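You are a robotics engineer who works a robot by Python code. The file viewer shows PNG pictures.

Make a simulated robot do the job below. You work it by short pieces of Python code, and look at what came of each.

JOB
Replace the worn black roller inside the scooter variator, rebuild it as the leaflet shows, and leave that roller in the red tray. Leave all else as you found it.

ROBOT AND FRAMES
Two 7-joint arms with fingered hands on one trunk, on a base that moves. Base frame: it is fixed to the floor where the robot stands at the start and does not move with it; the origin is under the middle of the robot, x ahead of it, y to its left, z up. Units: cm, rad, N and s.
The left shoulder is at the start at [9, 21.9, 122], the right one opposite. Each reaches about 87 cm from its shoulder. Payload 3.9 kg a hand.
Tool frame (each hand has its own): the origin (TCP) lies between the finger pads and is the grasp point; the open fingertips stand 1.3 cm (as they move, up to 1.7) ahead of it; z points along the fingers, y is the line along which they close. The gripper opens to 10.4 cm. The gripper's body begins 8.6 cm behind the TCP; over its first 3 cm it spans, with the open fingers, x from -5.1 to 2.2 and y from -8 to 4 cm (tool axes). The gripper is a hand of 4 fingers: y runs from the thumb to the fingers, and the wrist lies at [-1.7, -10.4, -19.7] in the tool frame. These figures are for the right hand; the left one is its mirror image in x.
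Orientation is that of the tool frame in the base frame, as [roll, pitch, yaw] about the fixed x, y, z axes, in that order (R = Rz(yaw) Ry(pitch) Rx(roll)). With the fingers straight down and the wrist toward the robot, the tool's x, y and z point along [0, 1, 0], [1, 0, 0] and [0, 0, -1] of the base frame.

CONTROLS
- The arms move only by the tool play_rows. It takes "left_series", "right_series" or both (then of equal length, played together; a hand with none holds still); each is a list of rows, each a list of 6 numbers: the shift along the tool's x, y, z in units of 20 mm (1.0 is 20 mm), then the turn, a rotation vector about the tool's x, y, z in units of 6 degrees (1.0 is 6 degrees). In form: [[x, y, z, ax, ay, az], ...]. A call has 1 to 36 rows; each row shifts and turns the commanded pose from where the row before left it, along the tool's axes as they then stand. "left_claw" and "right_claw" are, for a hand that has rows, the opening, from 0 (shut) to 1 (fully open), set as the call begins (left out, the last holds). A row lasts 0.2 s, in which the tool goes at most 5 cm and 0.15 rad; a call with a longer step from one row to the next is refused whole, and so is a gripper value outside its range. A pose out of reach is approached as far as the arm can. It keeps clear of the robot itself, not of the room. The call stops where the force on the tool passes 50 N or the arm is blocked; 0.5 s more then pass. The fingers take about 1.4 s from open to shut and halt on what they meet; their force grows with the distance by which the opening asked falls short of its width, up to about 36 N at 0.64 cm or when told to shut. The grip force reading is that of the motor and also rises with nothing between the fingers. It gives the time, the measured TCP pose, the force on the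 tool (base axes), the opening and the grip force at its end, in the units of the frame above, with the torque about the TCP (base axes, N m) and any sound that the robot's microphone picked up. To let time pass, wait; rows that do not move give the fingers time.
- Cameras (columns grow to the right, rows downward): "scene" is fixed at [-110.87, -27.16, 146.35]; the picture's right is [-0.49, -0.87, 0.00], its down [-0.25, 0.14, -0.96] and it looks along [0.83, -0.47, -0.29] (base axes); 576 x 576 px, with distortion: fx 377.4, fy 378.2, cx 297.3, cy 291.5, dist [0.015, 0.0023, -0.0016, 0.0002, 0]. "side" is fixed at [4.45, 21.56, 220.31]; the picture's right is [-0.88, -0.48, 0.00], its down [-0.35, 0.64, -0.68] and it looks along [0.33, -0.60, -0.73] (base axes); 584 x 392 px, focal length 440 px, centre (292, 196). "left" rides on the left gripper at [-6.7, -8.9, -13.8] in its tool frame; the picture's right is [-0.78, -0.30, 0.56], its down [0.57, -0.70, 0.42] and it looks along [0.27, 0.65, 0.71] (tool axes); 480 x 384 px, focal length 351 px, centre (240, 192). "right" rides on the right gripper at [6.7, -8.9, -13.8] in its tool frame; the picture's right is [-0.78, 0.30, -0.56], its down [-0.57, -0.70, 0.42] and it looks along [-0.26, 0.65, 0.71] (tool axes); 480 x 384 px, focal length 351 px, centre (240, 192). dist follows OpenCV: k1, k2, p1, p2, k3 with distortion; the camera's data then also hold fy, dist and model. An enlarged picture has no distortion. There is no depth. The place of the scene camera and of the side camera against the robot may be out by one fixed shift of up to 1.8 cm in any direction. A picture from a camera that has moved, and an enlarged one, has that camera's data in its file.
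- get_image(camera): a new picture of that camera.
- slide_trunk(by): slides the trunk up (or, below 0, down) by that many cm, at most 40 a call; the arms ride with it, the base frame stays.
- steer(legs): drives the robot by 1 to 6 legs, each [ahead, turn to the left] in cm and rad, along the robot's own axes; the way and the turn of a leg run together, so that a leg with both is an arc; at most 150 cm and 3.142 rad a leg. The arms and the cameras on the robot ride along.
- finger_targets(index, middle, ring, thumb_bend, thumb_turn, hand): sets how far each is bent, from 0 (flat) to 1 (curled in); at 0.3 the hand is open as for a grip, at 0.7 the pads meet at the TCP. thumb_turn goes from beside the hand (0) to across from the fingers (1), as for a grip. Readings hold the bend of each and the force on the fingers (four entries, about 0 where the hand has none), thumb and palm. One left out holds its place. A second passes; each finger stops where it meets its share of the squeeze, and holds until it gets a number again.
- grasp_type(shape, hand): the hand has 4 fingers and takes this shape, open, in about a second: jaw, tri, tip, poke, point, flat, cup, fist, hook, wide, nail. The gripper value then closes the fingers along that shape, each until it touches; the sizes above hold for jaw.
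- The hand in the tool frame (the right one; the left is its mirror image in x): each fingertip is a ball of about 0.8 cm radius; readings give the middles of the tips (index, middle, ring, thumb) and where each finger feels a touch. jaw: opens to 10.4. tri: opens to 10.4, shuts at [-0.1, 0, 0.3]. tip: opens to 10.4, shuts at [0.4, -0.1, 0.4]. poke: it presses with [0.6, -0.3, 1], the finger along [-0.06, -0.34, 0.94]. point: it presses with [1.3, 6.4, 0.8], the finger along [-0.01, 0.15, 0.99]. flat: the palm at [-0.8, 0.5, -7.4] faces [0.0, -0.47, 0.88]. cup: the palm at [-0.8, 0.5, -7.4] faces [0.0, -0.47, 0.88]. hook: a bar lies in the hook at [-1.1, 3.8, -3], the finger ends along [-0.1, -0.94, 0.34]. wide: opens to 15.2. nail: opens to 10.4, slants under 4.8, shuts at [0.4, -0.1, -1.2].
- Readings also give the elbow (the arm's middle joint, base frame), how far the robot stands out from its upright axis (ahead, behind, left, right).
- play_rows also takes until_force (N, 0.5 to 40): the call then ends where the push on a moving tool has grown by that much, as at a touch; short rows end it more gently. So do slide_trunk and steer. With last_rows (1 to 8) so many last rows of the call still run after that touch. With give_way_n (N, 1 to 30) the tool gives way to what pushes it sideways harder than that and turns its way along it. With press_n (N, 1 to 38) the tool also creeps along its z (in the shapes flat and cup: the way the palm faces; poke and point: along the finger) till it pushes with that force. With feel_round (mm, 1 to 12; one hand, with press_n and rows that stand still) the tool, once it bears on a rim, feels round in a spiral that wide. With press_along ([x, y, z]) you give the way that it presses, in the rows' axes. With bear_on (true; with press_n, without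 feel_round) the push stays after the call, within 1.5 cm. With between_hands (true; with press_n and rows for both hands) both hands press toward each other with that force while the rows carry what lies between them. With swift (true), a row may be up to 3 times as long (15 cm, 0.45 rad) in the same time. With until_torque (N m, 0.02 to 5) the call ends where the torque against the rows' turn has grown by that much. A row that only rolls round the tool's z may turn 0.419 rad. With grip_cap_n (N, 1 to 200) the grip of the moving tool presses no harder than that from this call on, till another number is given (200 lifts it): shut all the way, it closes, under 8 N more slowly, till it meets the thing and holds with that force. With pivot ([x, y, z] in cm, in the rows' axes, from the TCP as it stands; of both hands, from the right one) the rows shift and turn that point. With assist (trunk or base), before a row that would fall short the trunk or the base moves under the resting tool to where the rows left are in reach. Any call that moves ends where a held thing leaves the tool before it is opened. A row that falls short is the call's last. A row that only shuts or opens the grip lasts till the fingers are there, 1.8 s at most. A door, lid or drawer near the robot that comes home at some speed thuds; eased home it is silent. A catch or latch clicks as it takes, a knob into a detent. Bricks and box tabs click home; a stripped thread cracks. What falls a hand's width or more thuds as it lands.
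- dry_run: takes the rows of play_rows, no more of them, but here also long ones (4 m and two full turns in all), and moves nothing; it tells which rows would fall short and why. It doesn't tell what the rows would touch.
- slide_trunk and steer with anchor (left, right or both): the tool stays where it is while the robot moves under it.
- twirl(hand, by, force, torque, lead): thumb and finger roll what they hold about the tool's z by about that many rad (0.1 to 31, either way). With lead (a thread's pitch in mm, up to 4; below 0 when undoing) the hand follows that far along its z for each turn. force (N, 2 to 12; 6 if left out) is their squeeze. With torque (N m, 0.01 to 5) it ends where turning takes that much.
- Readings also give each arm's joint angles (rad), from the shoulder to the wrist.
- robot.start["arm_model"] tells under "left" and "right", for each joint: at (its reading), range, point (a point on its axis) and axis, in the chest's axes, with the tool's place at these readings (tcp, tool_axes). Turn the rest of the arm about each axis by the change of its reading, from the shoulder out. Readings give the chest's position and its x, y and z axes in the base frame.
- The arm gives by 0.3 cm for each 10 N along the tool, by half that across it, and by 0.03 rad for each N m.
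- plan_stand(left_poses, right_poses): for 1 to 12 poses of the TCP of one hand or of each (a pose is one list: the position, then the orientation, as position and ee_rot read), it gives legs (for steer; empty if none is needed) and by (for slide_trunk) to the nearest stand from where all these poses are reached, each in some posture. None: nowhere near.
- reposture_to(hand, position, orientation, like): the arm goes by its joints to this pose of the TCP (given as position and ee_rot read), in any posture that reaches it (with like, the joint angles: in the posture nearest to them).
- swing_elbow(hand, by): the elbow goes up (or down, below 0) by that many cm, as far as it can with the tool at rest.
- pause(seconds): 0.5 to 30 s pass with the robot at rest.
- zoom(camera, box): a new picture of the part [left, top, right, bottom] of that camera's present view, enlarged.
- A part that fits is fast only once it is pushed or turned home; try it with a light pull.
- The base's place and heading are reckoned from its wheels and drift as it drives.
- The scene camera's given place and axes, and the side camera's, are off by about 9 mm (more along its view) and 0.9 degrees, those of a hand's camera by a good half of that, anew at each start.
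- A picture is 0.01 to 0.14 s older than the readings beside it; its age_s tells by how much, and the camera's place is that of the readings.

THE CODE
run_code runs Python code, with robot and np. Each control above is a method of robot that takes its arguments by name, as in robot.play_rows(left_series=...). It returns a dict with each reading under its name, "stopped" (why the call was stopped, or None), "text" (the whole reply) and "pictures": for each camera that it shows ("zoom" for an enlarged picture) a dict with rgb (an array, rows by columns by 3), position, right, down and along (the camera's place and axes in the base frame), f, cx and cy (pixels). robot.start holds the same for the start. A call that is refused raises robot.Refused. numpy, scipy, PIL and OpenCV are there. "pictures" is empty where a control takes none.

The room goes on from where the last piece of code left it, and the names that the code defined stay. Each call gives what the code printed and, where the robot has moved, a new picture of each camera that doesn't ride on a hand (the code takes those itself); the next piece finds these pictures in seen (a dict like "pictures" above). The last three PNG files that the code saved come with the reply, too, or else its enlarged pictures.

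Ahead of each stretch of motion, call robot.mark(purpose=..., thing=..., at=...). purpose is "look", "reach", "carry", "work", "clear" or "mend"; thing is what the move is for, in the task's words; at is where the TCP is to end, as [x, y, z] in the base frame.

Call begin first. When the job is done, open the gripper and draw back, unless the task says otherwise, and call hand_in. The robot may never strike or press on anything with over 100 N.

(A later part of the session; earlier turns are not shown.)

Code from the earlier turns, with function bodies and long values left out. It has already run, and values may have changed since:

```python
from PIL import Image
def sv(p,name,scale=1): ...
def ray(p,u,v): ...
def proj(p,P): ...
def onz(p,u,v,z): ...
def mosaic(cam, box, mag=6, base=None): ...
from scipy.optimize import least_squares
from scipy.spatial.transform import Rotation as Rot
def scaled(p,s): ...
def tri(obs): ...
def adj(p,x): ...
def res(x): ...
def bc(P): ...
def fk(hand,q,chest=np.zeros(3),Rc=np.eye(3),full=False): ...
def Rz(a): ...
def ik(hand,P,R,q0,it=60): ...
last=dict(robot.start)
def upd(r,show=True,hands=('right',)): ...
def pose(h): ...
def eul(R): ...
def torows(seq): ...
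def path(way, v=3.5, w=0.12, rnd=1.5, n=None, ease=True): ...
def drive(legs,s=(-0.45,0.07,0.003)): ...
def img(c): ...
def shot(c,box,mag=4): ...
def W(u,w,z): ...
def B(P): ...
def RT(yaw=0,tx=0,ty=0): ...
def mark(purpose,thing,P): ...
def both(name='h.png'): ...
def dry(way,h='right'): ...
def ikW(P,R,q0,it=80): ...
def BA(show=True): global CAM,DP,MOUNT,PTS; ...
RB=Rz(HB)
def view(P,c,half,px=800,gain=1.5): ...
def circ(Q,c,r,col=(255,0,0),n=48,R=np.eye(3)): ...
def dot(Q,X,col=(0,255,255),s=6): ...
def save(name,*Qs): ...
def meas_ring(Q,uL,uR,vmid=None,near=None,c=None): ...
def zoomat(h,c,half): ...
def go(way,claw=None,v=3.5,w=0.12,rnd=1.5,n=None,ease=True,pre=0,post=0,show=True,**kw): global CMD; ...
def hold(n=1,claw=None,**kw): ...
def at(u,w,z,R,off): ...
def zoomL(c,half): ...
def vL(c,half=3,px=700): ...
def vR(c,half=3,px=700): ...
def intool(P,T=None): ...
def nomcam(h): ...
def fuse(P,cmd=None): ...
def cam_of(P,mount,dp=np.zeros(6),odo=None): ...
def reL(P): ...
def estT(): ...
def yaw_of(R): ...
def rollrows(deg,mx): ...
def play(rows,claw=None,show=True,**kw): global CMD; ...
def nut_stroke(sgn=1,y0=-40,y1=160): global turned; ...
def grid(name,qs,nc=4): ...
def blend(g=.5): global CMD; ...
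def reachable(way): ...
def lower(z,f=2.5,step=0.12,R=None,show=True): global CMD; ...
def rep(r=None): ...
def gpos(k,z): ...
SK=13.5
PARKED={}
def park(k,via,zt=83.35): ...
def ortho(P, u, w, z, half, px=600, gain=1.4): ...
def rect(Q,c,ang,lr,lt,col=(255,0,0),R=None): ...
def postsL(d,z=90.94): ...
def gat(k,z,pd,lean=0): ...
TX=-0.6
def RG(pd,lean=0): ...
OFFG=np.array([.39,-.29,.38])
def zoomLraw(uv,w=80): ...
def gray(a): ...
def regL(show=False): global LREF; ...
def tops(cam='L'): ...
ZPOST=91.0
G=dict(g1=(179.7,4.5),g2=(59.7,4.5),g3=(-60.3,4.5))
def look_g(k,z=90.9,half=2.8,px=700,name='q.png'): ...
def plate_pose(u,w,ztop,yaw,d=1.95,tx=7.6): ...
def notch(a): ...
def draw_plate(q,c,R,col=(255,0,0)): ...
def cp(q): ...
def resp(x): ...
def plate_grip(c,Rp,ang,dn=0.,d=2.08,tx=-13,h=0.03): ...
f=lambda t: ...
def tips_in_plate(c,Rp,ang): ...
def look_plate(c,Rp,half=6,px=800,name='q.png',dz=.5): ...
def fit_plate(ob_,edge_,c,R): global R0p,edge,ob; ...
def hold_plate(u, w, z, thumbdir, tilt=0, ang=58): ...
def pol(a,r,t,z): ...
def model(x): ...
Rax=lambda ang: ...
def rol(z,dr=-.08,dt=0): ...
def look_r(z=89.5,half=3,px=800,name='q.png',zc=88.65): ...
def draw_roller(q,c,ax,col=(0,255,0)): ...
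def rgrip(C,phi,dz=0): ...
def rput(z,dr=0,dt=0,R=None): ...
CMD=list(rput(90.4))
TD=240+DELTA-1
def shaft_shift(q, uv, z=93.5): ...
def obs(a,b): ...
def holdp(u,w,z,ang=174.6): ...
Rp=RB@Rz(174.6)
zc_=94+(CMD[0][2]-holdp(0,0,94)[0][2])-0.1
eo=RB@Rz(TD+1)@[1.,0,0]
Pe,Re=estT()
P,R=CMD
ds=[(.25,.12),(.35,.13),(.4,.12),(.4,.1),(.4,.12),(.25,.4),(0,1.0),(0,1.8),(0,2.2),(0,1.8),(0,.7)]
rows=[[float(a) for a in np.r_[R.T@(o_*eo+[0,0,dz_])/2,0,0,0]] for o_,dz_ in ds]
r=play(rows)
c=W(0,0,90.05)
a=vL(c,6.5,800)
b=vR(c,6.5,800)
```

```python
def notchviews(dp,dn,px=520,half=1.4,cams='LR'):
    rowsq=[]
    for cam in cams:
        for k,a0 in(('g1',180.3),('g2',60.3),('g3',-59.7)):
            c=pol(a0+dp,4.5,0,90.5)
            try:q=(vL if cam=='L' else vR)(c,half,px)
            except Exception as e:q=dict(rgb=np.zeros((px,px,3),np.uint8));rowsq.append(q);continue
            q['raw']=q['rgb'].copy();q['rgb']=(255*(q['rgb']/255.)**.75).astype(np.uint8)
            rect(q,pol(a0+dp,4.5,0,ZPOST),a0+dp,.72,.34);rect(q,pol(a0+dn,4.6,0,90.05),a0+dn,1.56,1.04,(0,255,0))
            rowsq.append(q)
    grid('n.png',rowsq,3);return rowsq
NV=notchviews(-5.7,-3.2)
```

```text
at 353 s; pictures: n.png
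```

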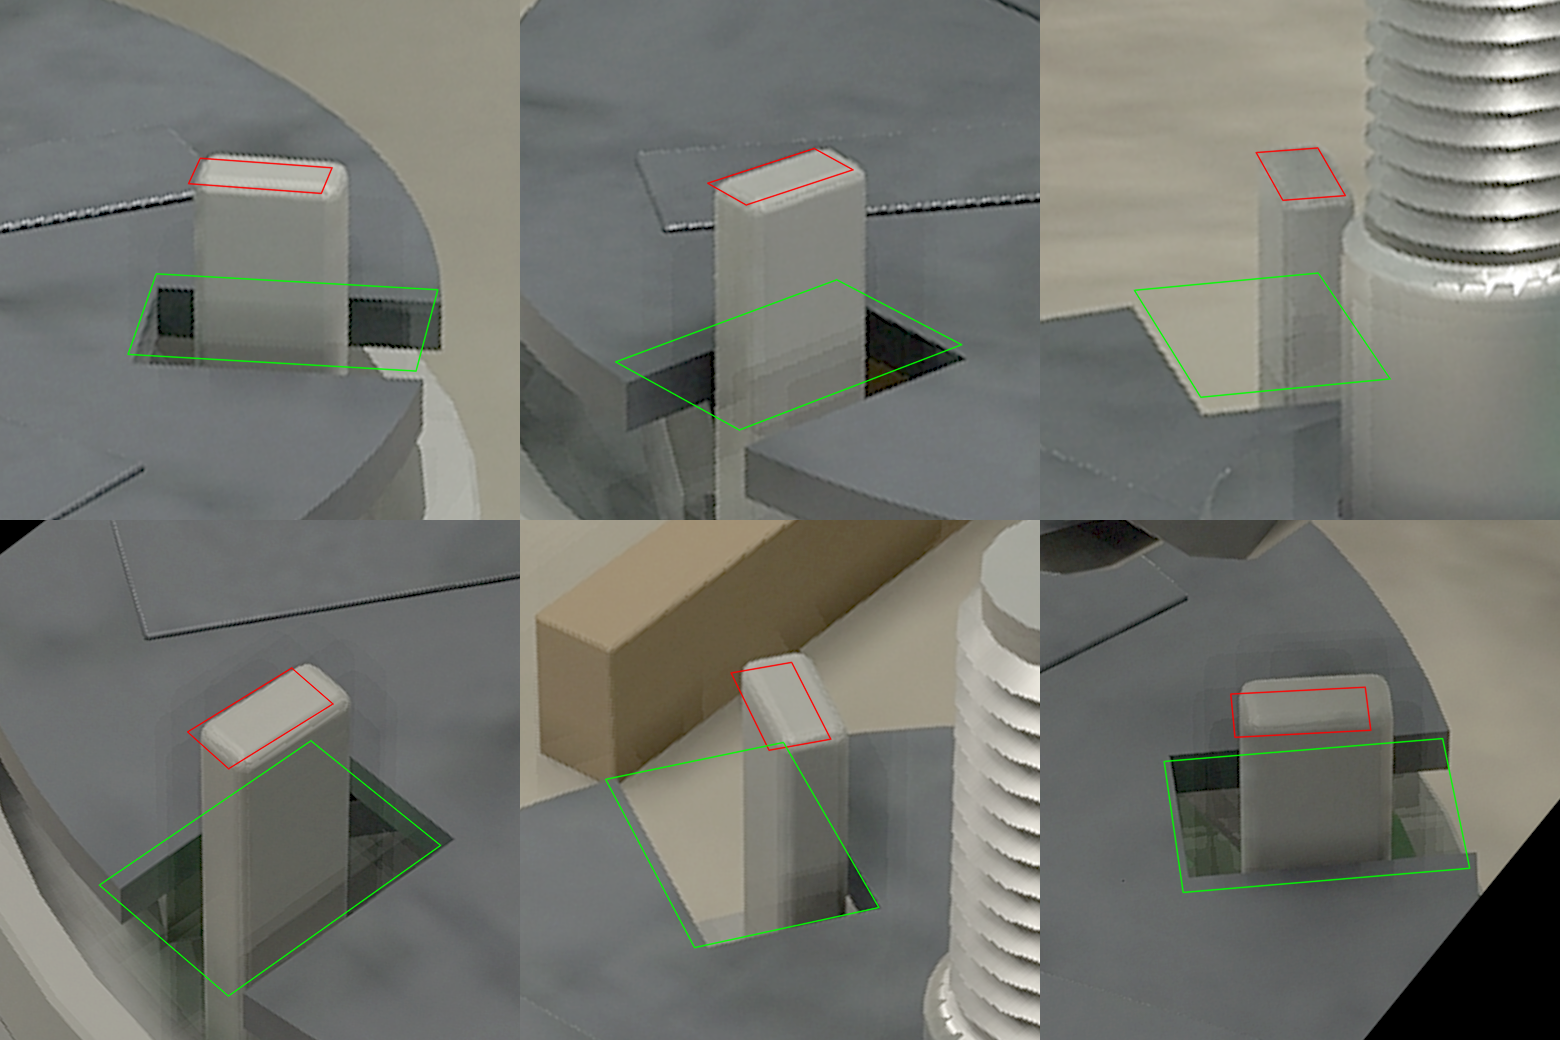

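```python
for k in PARKED:
    T=PARKED[k]['T'];print(k,list(PARKED[k]),np.round(B(T[0]+T[1]@OFFG),2))
print('TX',TX,'SK',SK)
def pinch(X,pd,lean): return (X-RG(pd,lean)@OFFG,RG(pd,lean))
SL={k:PARKED[k]['T'][0]+PARKED[k]['T'][1]@OFFG for k in PARKED}
for k in SL:SL[k][2]=83.4
k='g2'
Tg=pinch(SL[k]+[0,0,-.25],12,13)
way=[(W(0.3,-11.5,97),Rot.from_rotvec(0.8*Rot.from_matrix(Tg[1]@CMD[1].T).as_rotvec()).as_matrix()@CMD[1]),(Tg[0]+[0,0,6],Tg[1]),(Tg[0]+[0,0,1.7],Tg[1])]
G['g2']=(54.6,4.5);G['g1']=(174.6,4.5);G['g3']=(-65.4,4.5)
print(reachable(way+[Tg,(Tg[0]+[0,0,15],Tg[1]),gat('g2',98,-35.4,13),gat('g2',90.9,-35.4,13)]))
print(reachable(way+[Tg,(Tg[0]+[0,0,15],Tg[1]),gat('g1',98,84.6,13),gat('g1',90.9,84.6,13)]))
print(reachable(way+[Tg,(Tg[0]+[0,0,15],Tg[1]),gat('g3',98,24.6,0),gat('g3',90.9,24.6,0)]))
mark('reach','green slide',Tg[0])
upd(robot.grasp_type(shape='tip',hand='right'),False)
r=go(way,claw=0.27,v=3.5,w=0.13,rnd=2.5)
def draw_slide(q,top,ang,R=None,col=(255,0,0)):
    # ang: direction of the hole's long side
    R=RB@Rz(ang) if R is None else R;n=R[:,2]
    rect(q,top,0,1.5,1.5,col,R);rect(q,top,0,.87,.47,col,R);rect(q,top-n,0,1.5,1.5,(255,255,0),R);rect(q,top-1.4*n,0,1.3,.9,(0,160,255),R)
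q=vR(SL[k],2.2,900);SV=cp(q);q2=cp(q);draw_slide(q2,SL[k],102)
P,R=estT()
for i in(0,3):dot(q2,P+R@last['right_fingertips'][i])
save('q.png',q,q2)
```

```text
g3 ['T', 'pic'] [  0.84 -20.95  83.42]
g1 ['T', 'pic'] [  0.95 -17.    83.35]
g2 ['T', 'pic'] [  1.   -12.95  83.34]
TX -0.6 SK 13.5
True
True
True
t 356.6 stop: - | TCP [  1.15 -13.11  85.14] cmd [  1.25 -13.26  85.32] dR [-0.004 -0.001  0.002] F [-0.6 -0.1 -0.4] M [0.02, -0.02, 0.03] w 2.69 g 0.2 [0.0, 0.1, 0.1, 0.0, 0.0, 0.0] tips [[0.96, 2.15, 0.39], [-1.14, -0.21, -4.54], [-0.01, -2.29, 0.26]]
at 357 s; pictures: scene, side, q.png
```

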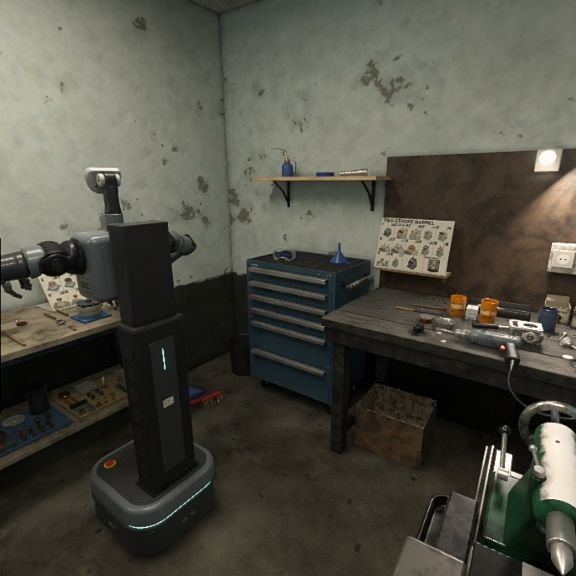

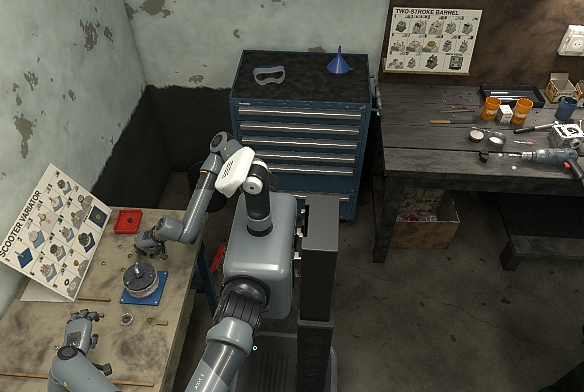

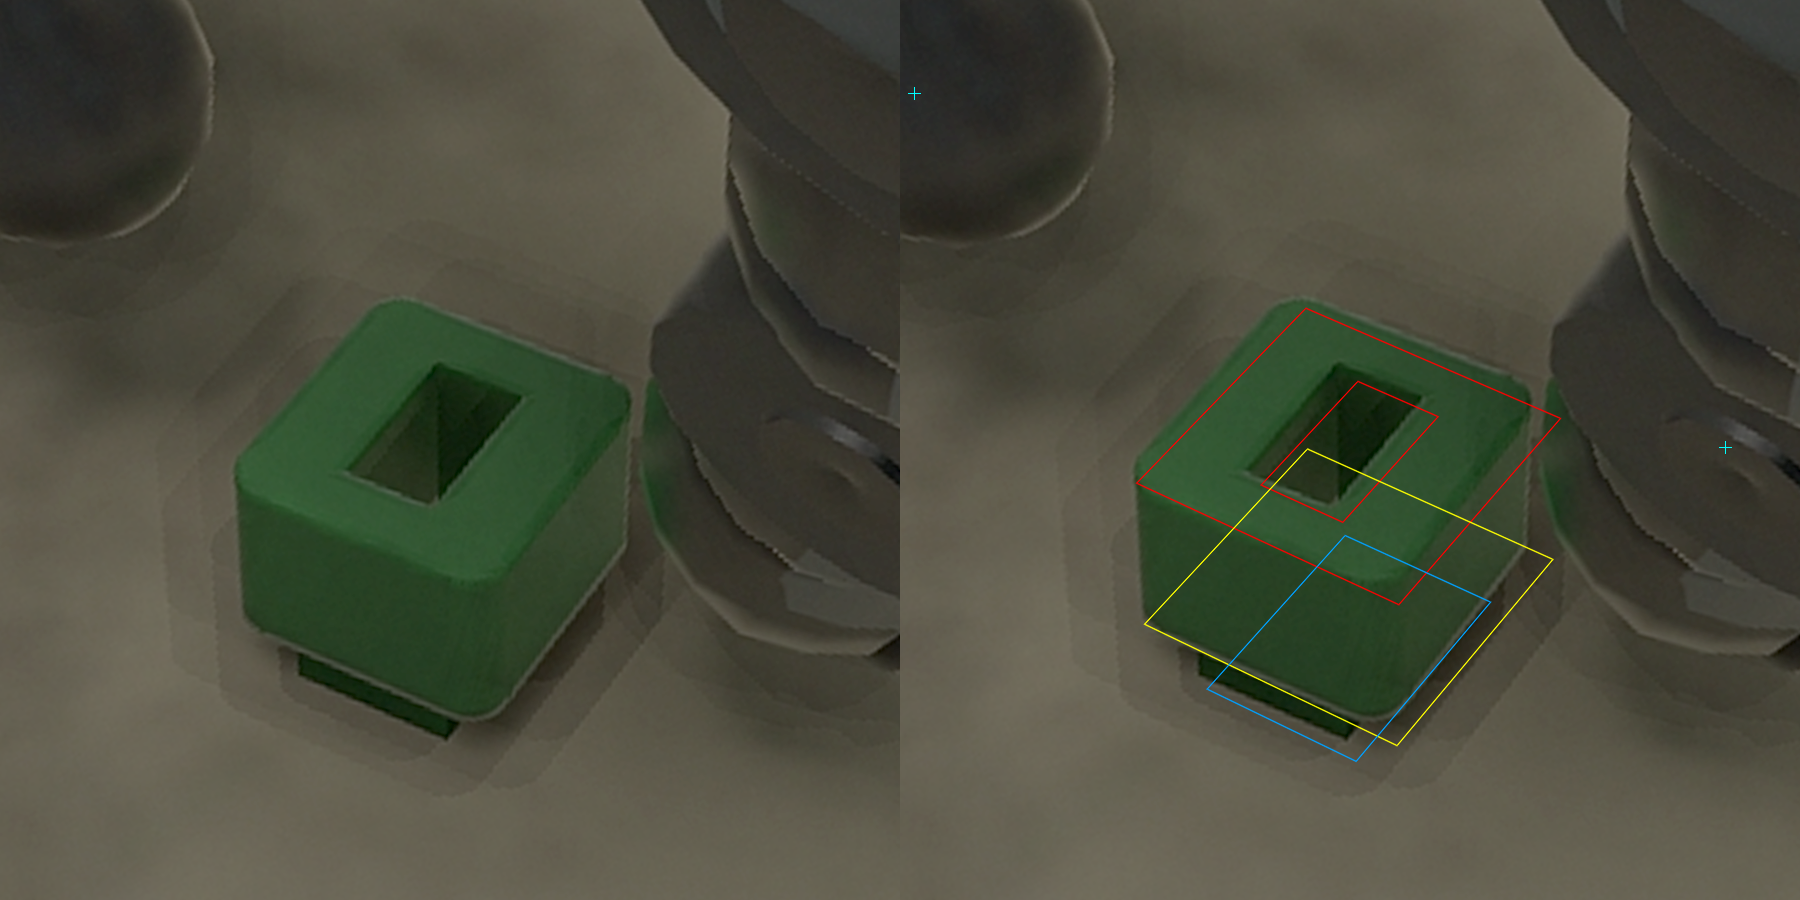

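```python
def quad(q,pts,z):
    X=np.array([B(onz(q,u_,v_,z)) for u_,v_ in pts]);c=X.mean(0)
    # pts: a,b (short side), c,d going round
    l=((X[3]-X[0])+(X[2]-X[1]))/2;s=((X[1]-X[0])+(X[2]-X[3]))/2
    al=np.degrees(np.arctan2(l[1],l[0]))%180;as_=(np.degrees(np.arctan2(s[1],s[0]))+90)%180
    print('centre',np.round(c,3),'long',round(np.linalg.norm(l),3),round(al,1),'short',round(np.linalg.norm(s),3),round(as_,1))
    return W(*c),(2*al+as_)/3
X,ang_=quad(SV,[(437,362),(526,397),(435,506),(343,471)],83.4)
Pe,Re=estT();bias=Pe-CMD[0];print('bias',bias@RB)
```

```text
centre [  1.132 -12.988  83.4  ] long 0.893 104.2 short 0.509 105.6
bias [-0.10852122  0.14339585 -0.18639775]
at 357 s; pictures: none, as the robot has not moved
```

```python
Xc=X-bias*[1,1,0]+RB@[.02,-.02,0];Xc[2]=83.25
Tg=pinch(Xc,11.5,13)
r=go([Tg],v=0.9,show=False)
r=play([[0.]*6]*3,claw=0,grip_cap_n=7)
print(last['right_touch'])
P,R=estT();q=vR(X,2.2,900);q2=cp(q);draw_slide(q2,X,ang_)
for i in(0,3):dot(q2,P+R@last['right_fingertips'][i])
print([np.round((B(P+R@last['right_fingertips'][i])-B(X))@Rz(ang_-90),2).tolist() for i in(0,3)])
save('q.png',q,q2)
```

```text
t 359.6 stop: - | TCP [  1.52 -13.45  83.56] cmd [  1.51 -13.46  83.72] dR [-0.005 -0.002  0.   ] F [-0.9  0.1 -0.4] M [0.04, -0.02, 0.04] w 1.08 g 7.4 [6.1, 0.0, 0.0, 0.1, 6.1, 0.0] tips [[0.82, 1.12, 0.44], [-1.04, -0.42, -5.39], [-0.06, -1.48, 0.35]]
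[[0.62, 0.66, 0.32], None, None, [0.07, -0.95, 0.33]]
[[1.56, -0.19, -0.38], [-1.18, -0.27, -0.26]]
at 360 s; pictures: scene, side, q.png
```

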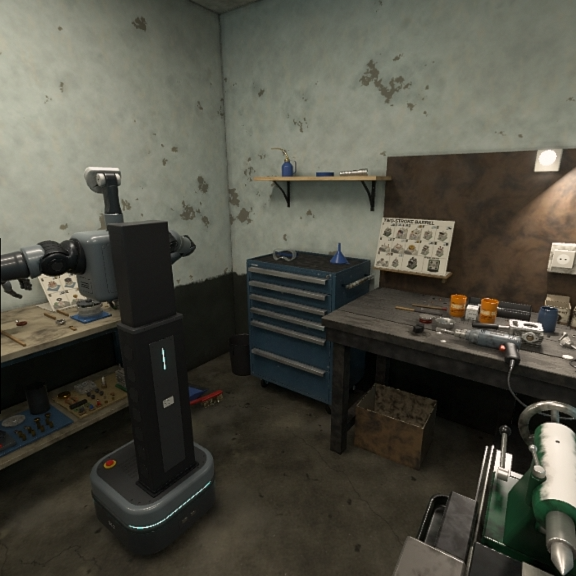

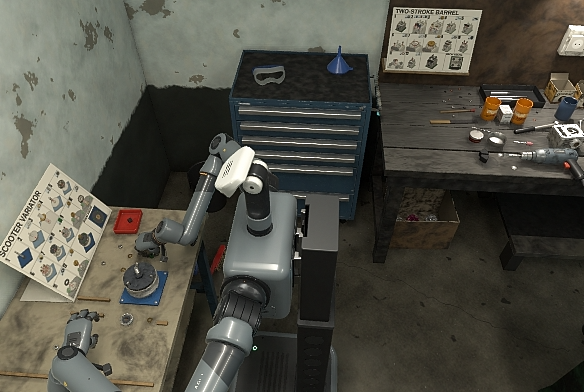

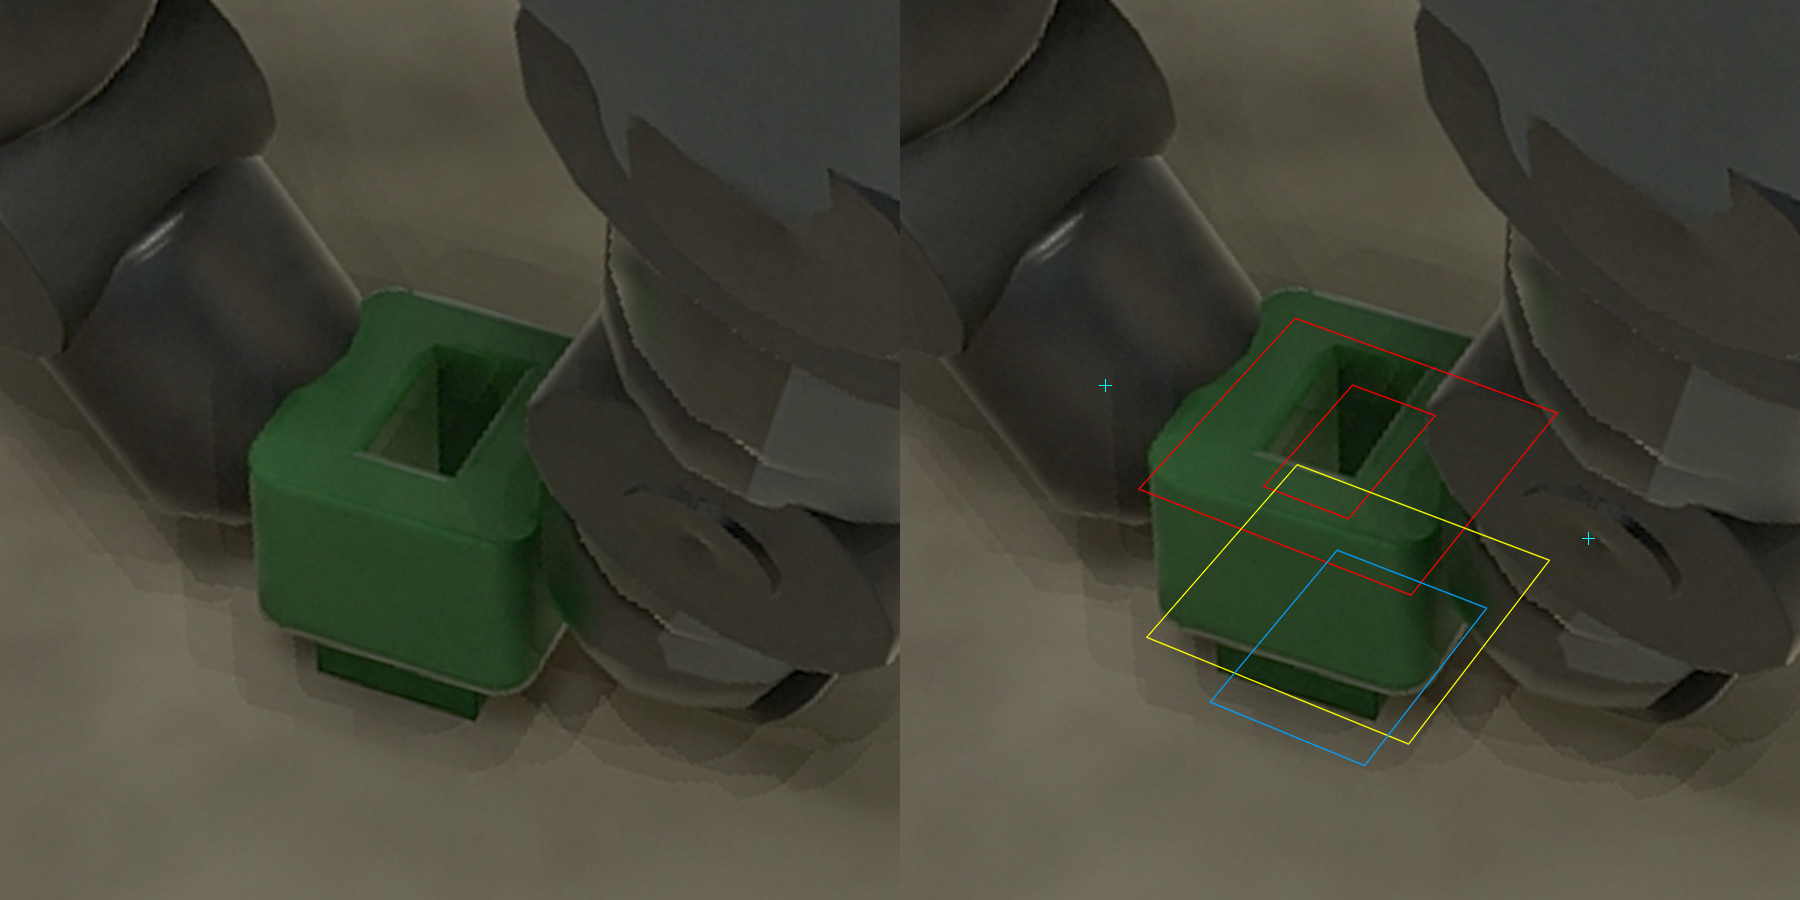

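```python
X2,an2=quad(q,[(435,344),(540,368),(452,481),(353,454)],83.4)
Pe,Re=estT()
SINH=(Re.T@(X2-Pe),Re.T@RB@Rz(an2));print(SINH[0])
def holds(X,ang):
    Rs=RB@Rz(ang);R=Rs@SINH[1].T;return (X-R@SINH[0],R)
k='g2';AK=54.6
Th=holds(pol(AK,4.5,0,92.9),AK);Tf=holds(pol(AK,4.5,0,91.0),AK)
mark('carry','green slide',Tf[0])
P,R=CMD
way=[(P+[0,0,3],R),holds(W(4.5,-9,97.5),95),holds(W(5.5,1.5,98.2),62),holds(pol(AK,4.5,0,96),AK),Th]
for T in way:print('TCP',np.round(B(T[0]),1),'thumb',np.round(B(T[0]+T[1]@[0,-1.5,.3]),1),'ring',np.round(B(T[0]+T[1]@[-3.5,2,-2.2]),1),'cam',np.round(B(T[0]+T[1]@[6.7,-8.9,-13.8]),1))
print(reachable(way))
```

```text
centre [  1.353 -13.184  83.4  ] long 0.945 107.8 short 0.541 113.3
[ 0.2846148  -0.18105026  0.08952531]
TCP [  1.5 -13.5  86.7] thumb [  0.  -13.5  86.3] ring [  3.2 -16.4  89.8] cam [-7.9 -3.6 98.1]
TCP [ 4.6 -9.3 97.7] thumb [ 3.2 -8.9 97.3] ring [  5.5 -12.6 100.7] cam [ -2.    2.6 109. ]
TCP [ 5.4  1.2 98.4] thumb [ 4.4  2.3 98. ] ring [  4.4  -2.1 101.4] cam [  6.4  14.8 109.7]
TCP [ 2.5  3.4 96.2] thumb [ 1.6  4.6 95.8] ring [ 1.   0.3 99.2] cam [  5.2  16.7 107.5]
TCP [ 2.5  3.4 93.1] thumb [ 1.6  4.6 92.7] ring [ 1.   0.3 96.1] cam [  5.2  16.7 104.4]
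True
at 360 s; pictures: scene, side
```

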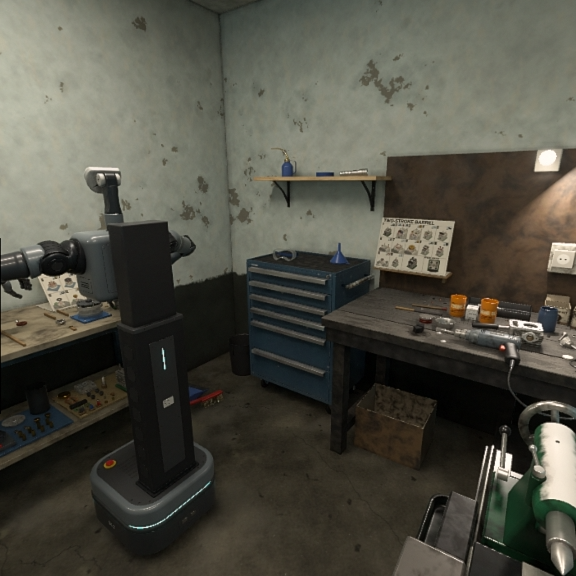

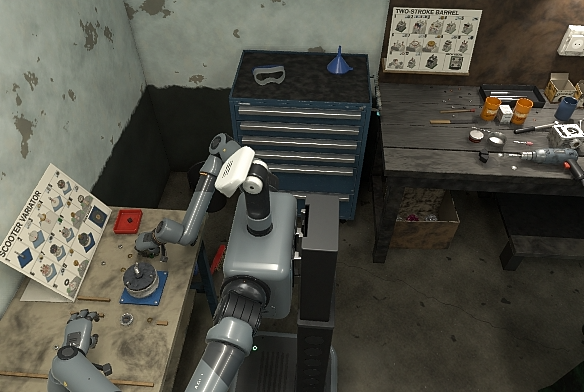

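```python
r=go(way,v=3.0,w=0.11,rnd=2.0)
def look_s(AK,name='q.png',half=2.0,px=900,dn=None):
    regL();Pe,Re=estT();Xs=Pe+Re@SINH[0];Rs=Re@SINH[1];c=(Xs+pol(AK,4.5,0,90))/2
    out=[]
    for f in(vL,vR):
        q=f(c,half,px);q['rgb']=(255*(q['rgb']/255.)**.7).astype(np.uint8);out.append(q)
    qs=[cp(q) for q in out]
    for q in qs:
        draw_slide(q,Xs,0,Rs);rect(q,pol(AK,4.5,0,ZPOST),AK,.75,.37,(255,0,255))
        if dn is not None:rect(q,pol(AK+dn,4.6,0,90.0),AK+dn,1.56,1.04,(0,255,0))
    save('raw.png',*out);save(name,*qs);print('slide top (r,t,z)',np.round(B(Xs)@Rz(AK),2))
    return out
SA,SB=look_s(AK,dn=2.5)
q=vL(W(1,1,94),5,800);save('w.png',q)
```

```text
t 363.3 stop: - | TCP [ 2.46  3.45 92.94] cmd [ 2.49  3.38 93.06] dR [-0.004  0.002  0.005] F [ 0.9  0.7 -1.1] M [0.03, 0.02, -0.01] w 1.22 g 7.2 [6.2, 0.0, 0.1, 0.0, 6.1, 0.0] tips [[0.82, 0.94, 0.41], [-1.08, -0.32, -5.56], [0.05, -1.45, 0.18]]
slide top (r,t,z) [ 4.53  0.06 92.78]
at 363 s; pictures: scene, side, raw.png, q.png, w.png
```

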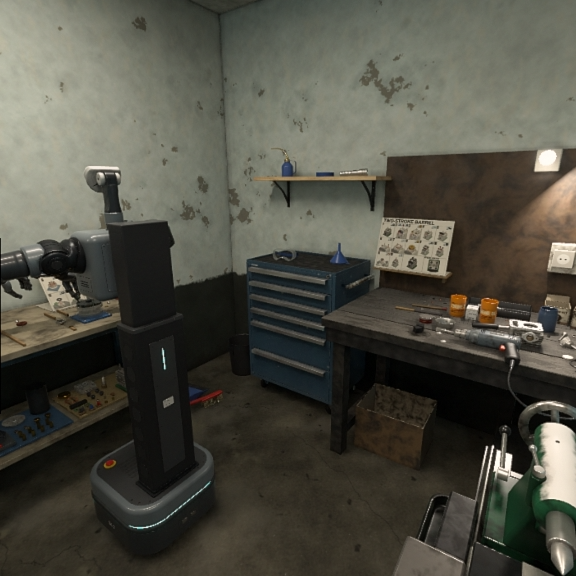

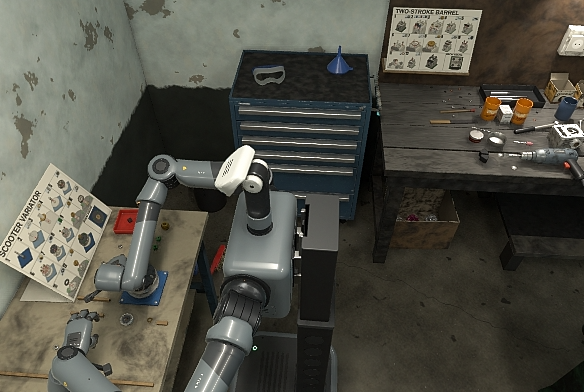

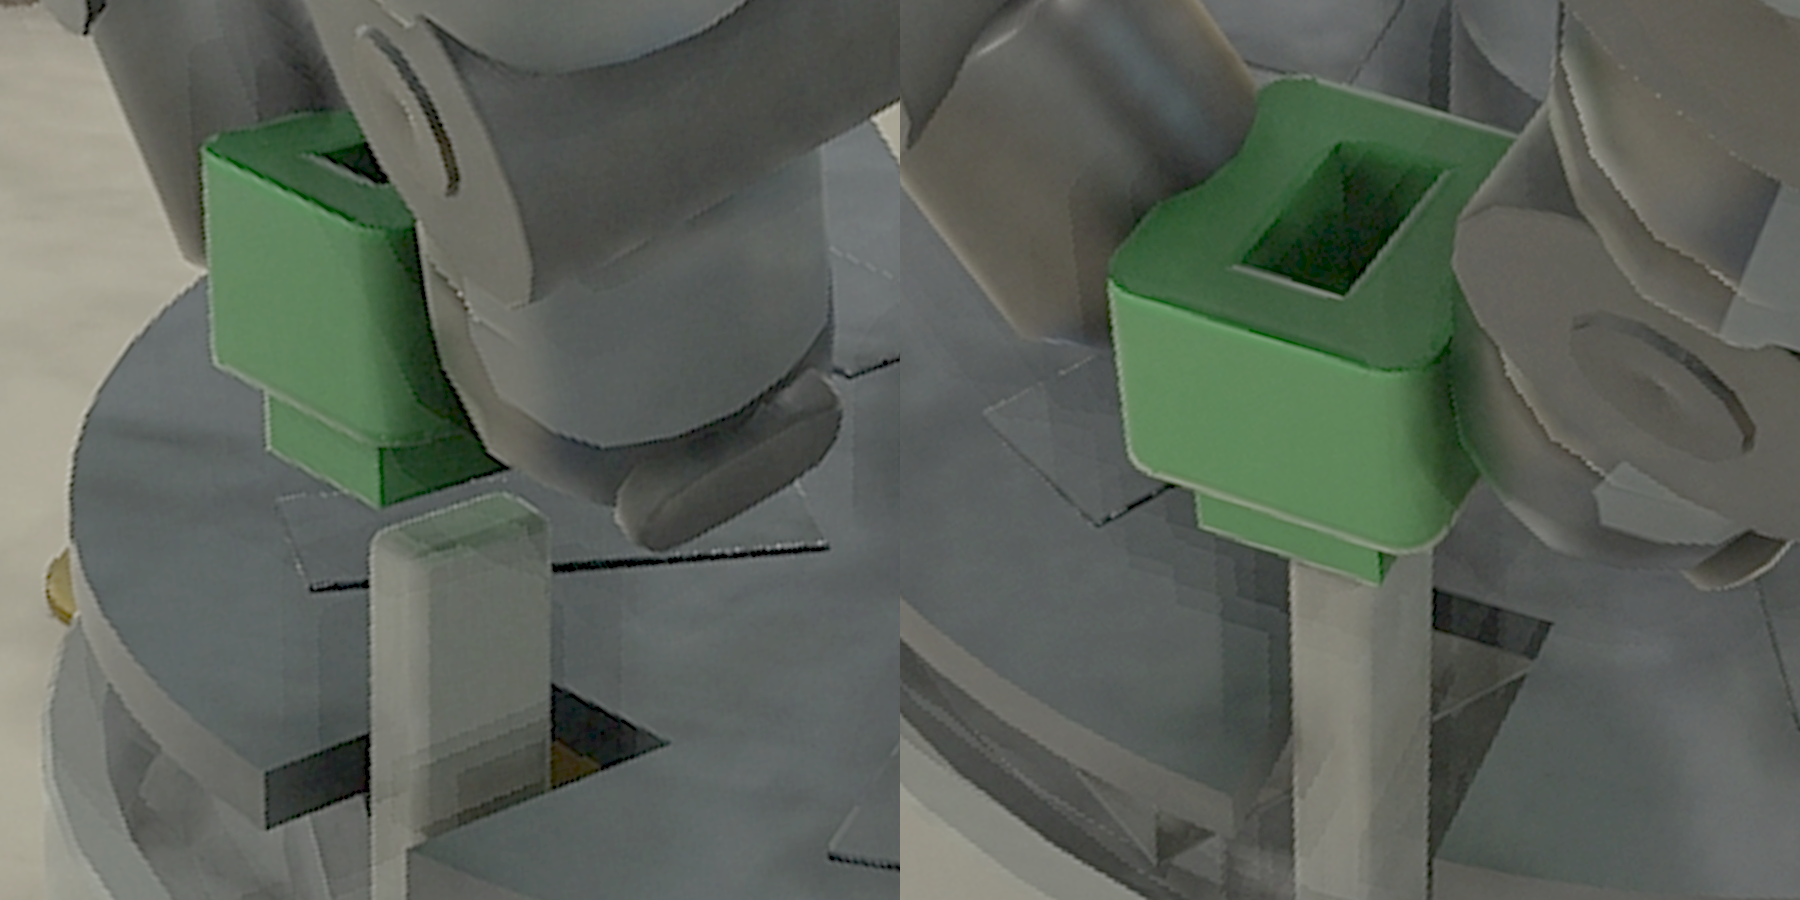

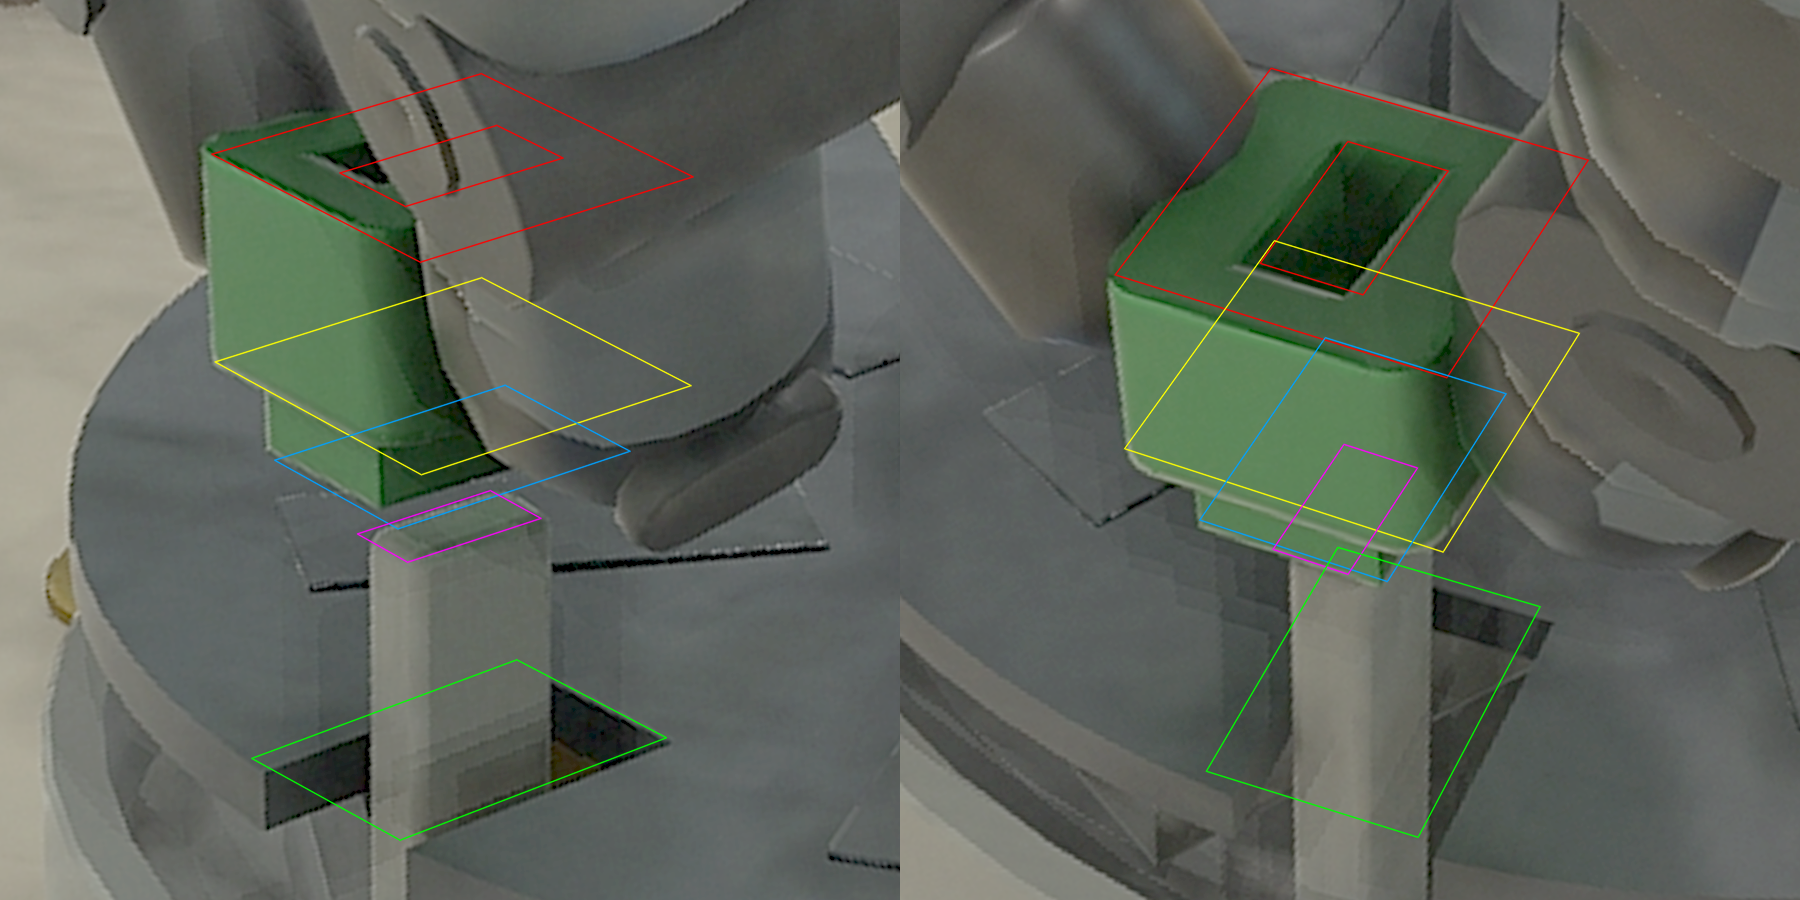

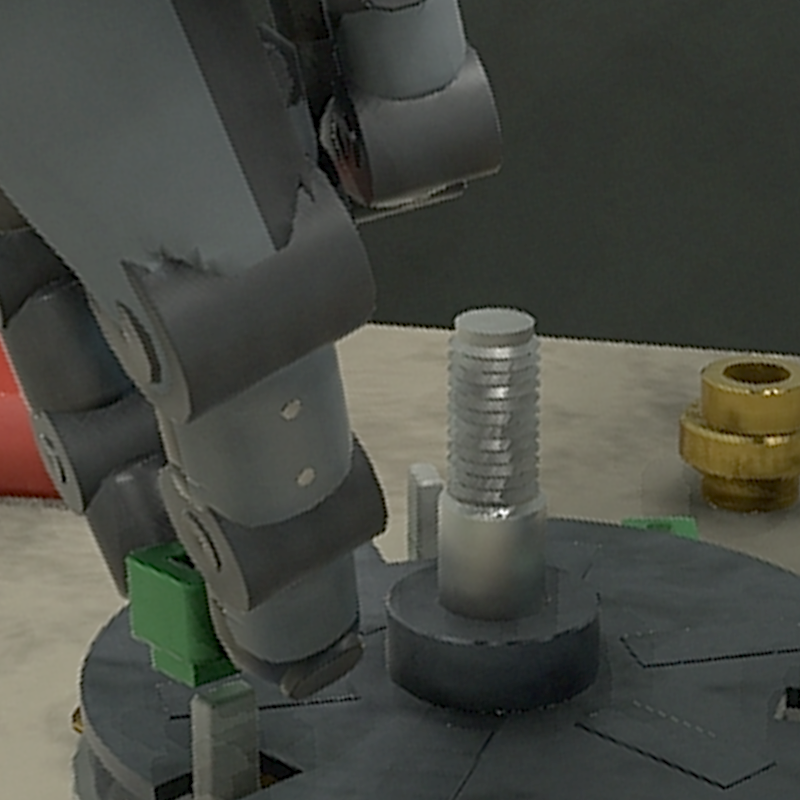

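```python
HL,HW,SKL,SKW=.45,.26,.65,.44
def SP(kind,sr,st): return np.array([sr*HL,st*HW,0]) if kind=='h' else np.array([sr*SKL,st*SKW,-1.4])
def NP(an,sr,st,z=89.99): return pol(an,5.37 if sr>0 else 3.82,st*.52,z)
def post_sil(q,AK,v,r=4.5,lr=.8,lt=.4,rb=.07):
    a=np.linspace(0,2*np.pi,48,endpoint=False);c_,s_=np.cos(a),np.sin(a)
    loc=np.c_[r+np.sign(c_)*(lr/2-rb)+rb*c_,np.sign(s_)*(lt/2-rb)+rb*s_,0*a]@(RB@Rz(AK)).T
    p1=proj(q,W(0,0,91)+loc);p0=proj(q,W(0,0,89.5)+loc)
    x=p0[:,0]+(v-p0[:,1])*(p1[:,0]-p0[:,0])/(p1[:,1]-p0[:,1]);return np.array([x.min(),x.max()])
def fit_slide(cams,sob,nob,pob,AK,AN,sed=(),sp=.4):
    Pe,Re=estT();X0_=Pe+Re@SINH[0];R0_=Re@SINH[1]
    def un(x):
        return X0_+x[:3],Rot.from_rotvec(x[3:6]).as_matrix()@R0_,[q|{'position':q['position']+x[6+3*i:9+3*i]} for i,q in enumerate(cams)],AK+x[12],AN+x[13]
    def res(x):
        X,R,cs,ak,an=un(x);r=[]
        for i,p,uv in sob:r+=list((proj(cs[i],X+R@SP(*p))-uv)/2.5)
        for i,p,uv in nob:r+=list((proj(cs[i],NP(an,*p))-uv)/4)
        for i,v,xs in pob:r+=list((post_sil(cs[i],ak,v)-xs)/2)
        for i,pa,pb,uv in sed:
            A_=proj(cs[i],X+R@np.array(pa,float));B_=proj(cs[i],X+R@np.array(pb,float));d=(B_-A_)/np.linalg.norm(B_-A_);r.append((d[0]*(uv[1]-A_[1])-d[1]*(uv[0]-A_[0]))/2.5)
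        return np.r_[r,x[:3]/.25,x[3:6]/.08,x[6:9]/.06,x[9:12]/.12,x[12]/sp,x[13]/.6]
    s=least_squares(res,np.zeros(14));X,R,cs,ak,an=un(s.x)
    cov=np.linalg.inv(s.jac.T@s.jac)
    Rr=RB@Rz(ak)
    print('res',np.round(s.fun[:-14],1));print('cam',np.round(s.x[6:12],2),'post',round(ak,2),'notch',round(an,2))
    print('top',np.round(B(X)@Rz(ak),3),'bottom',np.round(B(X-1.4*R[:,2])@Rz(ak),3),'rot(deg; r,t,z)',np.round(np.degrees(Rot.from_matrix(Rr.T@R).as_rotvec()),1),'sd',np.round(np.sqrt(np.diag(cov))[:6],3))
    qs=[cp(q) for q in cs]
    for q in qs:
        rect(q,X,0,2*HL,2*HW,(255,0,0),R);rect(q,X,0,1.5,1.5,(255,0,0),R);rect(q,X-1.4*R[:,2],0,2*SKL,2*SKW,(0,160,255),R);rect(q,pol(ak,4.5,0,ZPOST),ak,.8,.4,(255,0,255));rect(q,pol(an,4.595,0,89.99),an,1.55,1.04,(0,255,0))
    save('q.png',*qs)
    return X,R,ak,an
sob=[(0,('s',1,-1),(268,449)),(0,('s',1,1),(382,506)),(0,('h',1,-1),(308,155)),(1,('h',-1,-1),(441,141)),(1,('h',-1,1),(553,171)),(1,('h',1,1),(445,296)),(1,('h',1,-1),(331,267)),(1,('s',1,-1),(299,526)),(1,('s',1,1),(481,584))]
nob=[(0,(1,-1),(265,772)),(0,(1,1),(408,847)),(0,(-1,1),(670,742)),(1,(-1,1),(653,624)),(1,(1,-1),(331,797))]
pob=[(0,650,(371,551)),(1,700,(392,532))]
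sed=[(0,SP('s',1,1),SP('s',-1,1),(505,467))]
Xs,Rs,ak,an=fit_slide([SA,SB],sob,nob,pob,AK,AK+2.5,sed)
```

```text
res [ 0.7 -0.5 -1.3  0.4  1.2 -0.9 -0.7 -1.  -2.2 -0.1  0.   1.5  1.3 -0.8  1.2 -0.  -0.1  1.2 -0.5 -1.   1.   0.6  1.4  1.3  0.9  0.2 -1.7 -1.6 -1.4 -0.2  0.8
  0.  -0.3]
cam [ 0.02  0.03  0.04  0.09 -0.09 -0.  ] post 54.96 notch 57.34
top [ 4.629 -0.05  92.906] bottom [ 4.601  0.034 91.509] rot(deg; r,t,z) [ 3.4  1.3 -4. ] sd [0.025 0.02  0.017 0.009 0.007 0.01 ]
at 363 s; pictures: q.png
```

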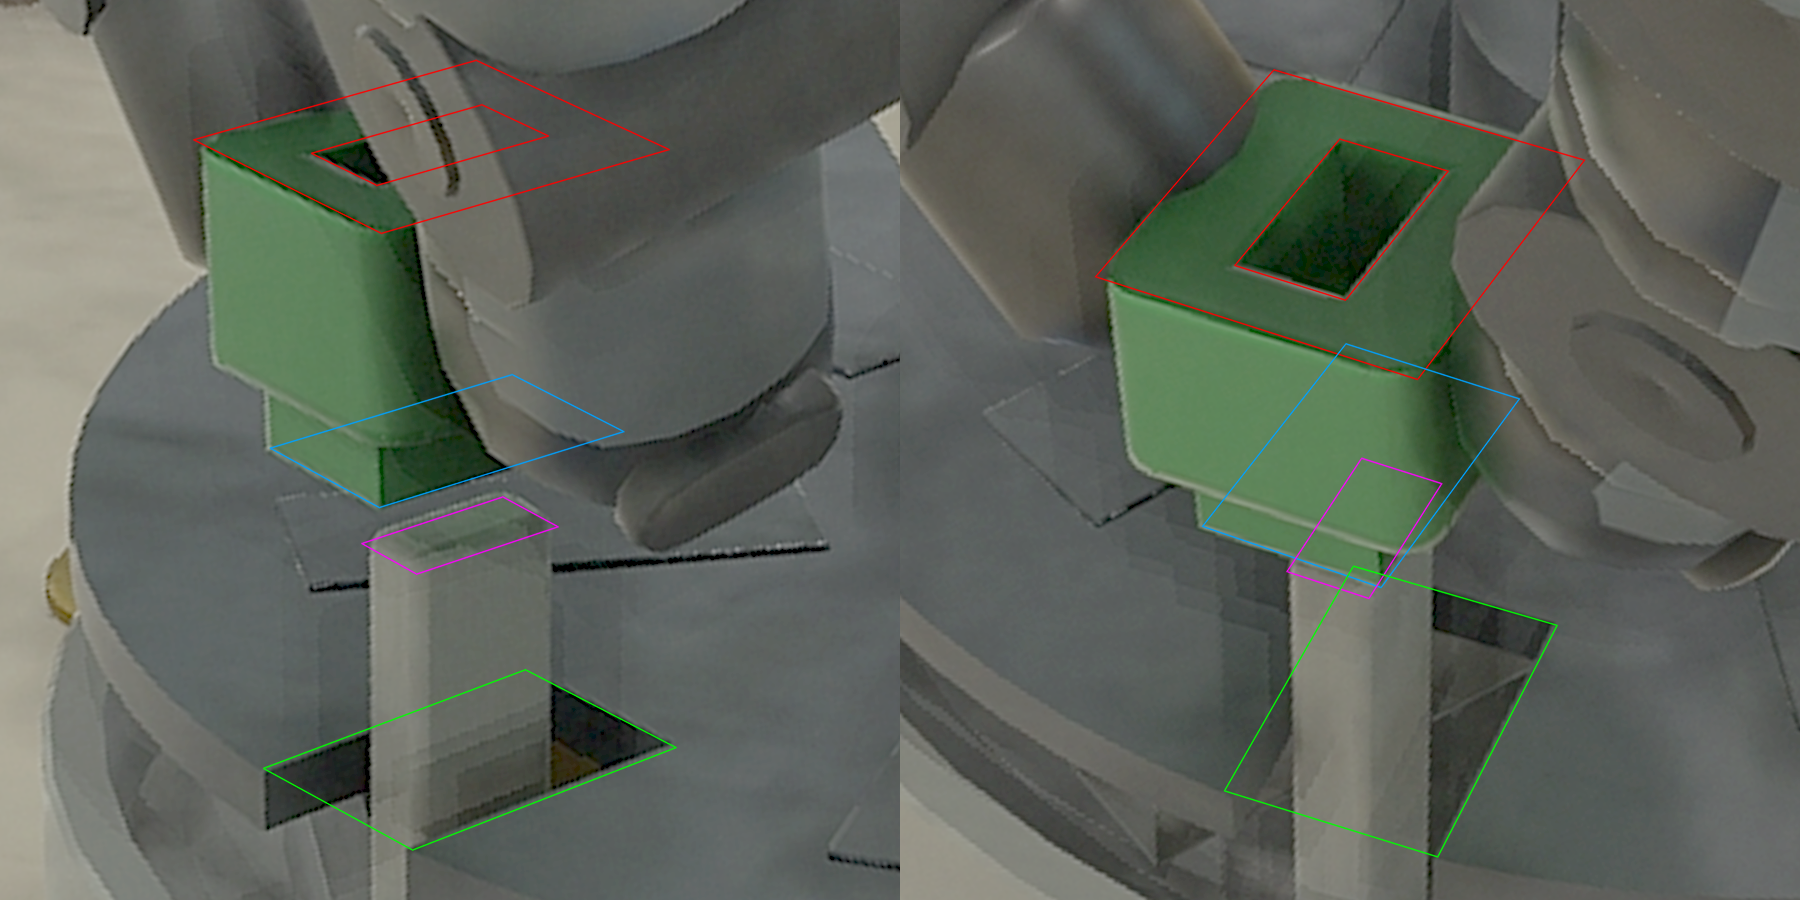

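```python
def setinh(X,R):
    global SINH,SCMD
    Pe,Re=estT();SINH=(Re.T@(X-Pe),Re.T@R)
    P,Rc_=CMD;SCMD=(Rc_.T@(X-P),Rc_.T@R)
def holdc(X,ang):
    R=RB@Rz(ang)@SCMD[1].T;return (X-R@SCMD[0],R)
setinh(Xs,Rs);AK=ak;AN=an
r=go([holdc(pol(AK,4.5,0,92.53),AK)],n=3,post=1)
SA,SB=look_s(AK,dn=AN-AK)
```

```text
t 364.3 stop: - | TCP [ 2.39  3.43 92.51] cmd [ 2.39  3.29 92.68] dR [-0.002 -0.002  0.   ] F [-1.1  0.3  0.3] M [0.02, 0.02, 0.01] w 1.22 g 6.9 [6.1, 0.0, 0.0, 0.0, 6.2, 0.0] tips [[0.82, 0.94, 0.41], [-1.08, -0.32, -5.56], [0.05, -1.45, 0.18]]
slide top (r,t,z) [ 4.58  0.02 92.49]
at 364 s; pictures: scene, side, raw.png, q.png
```

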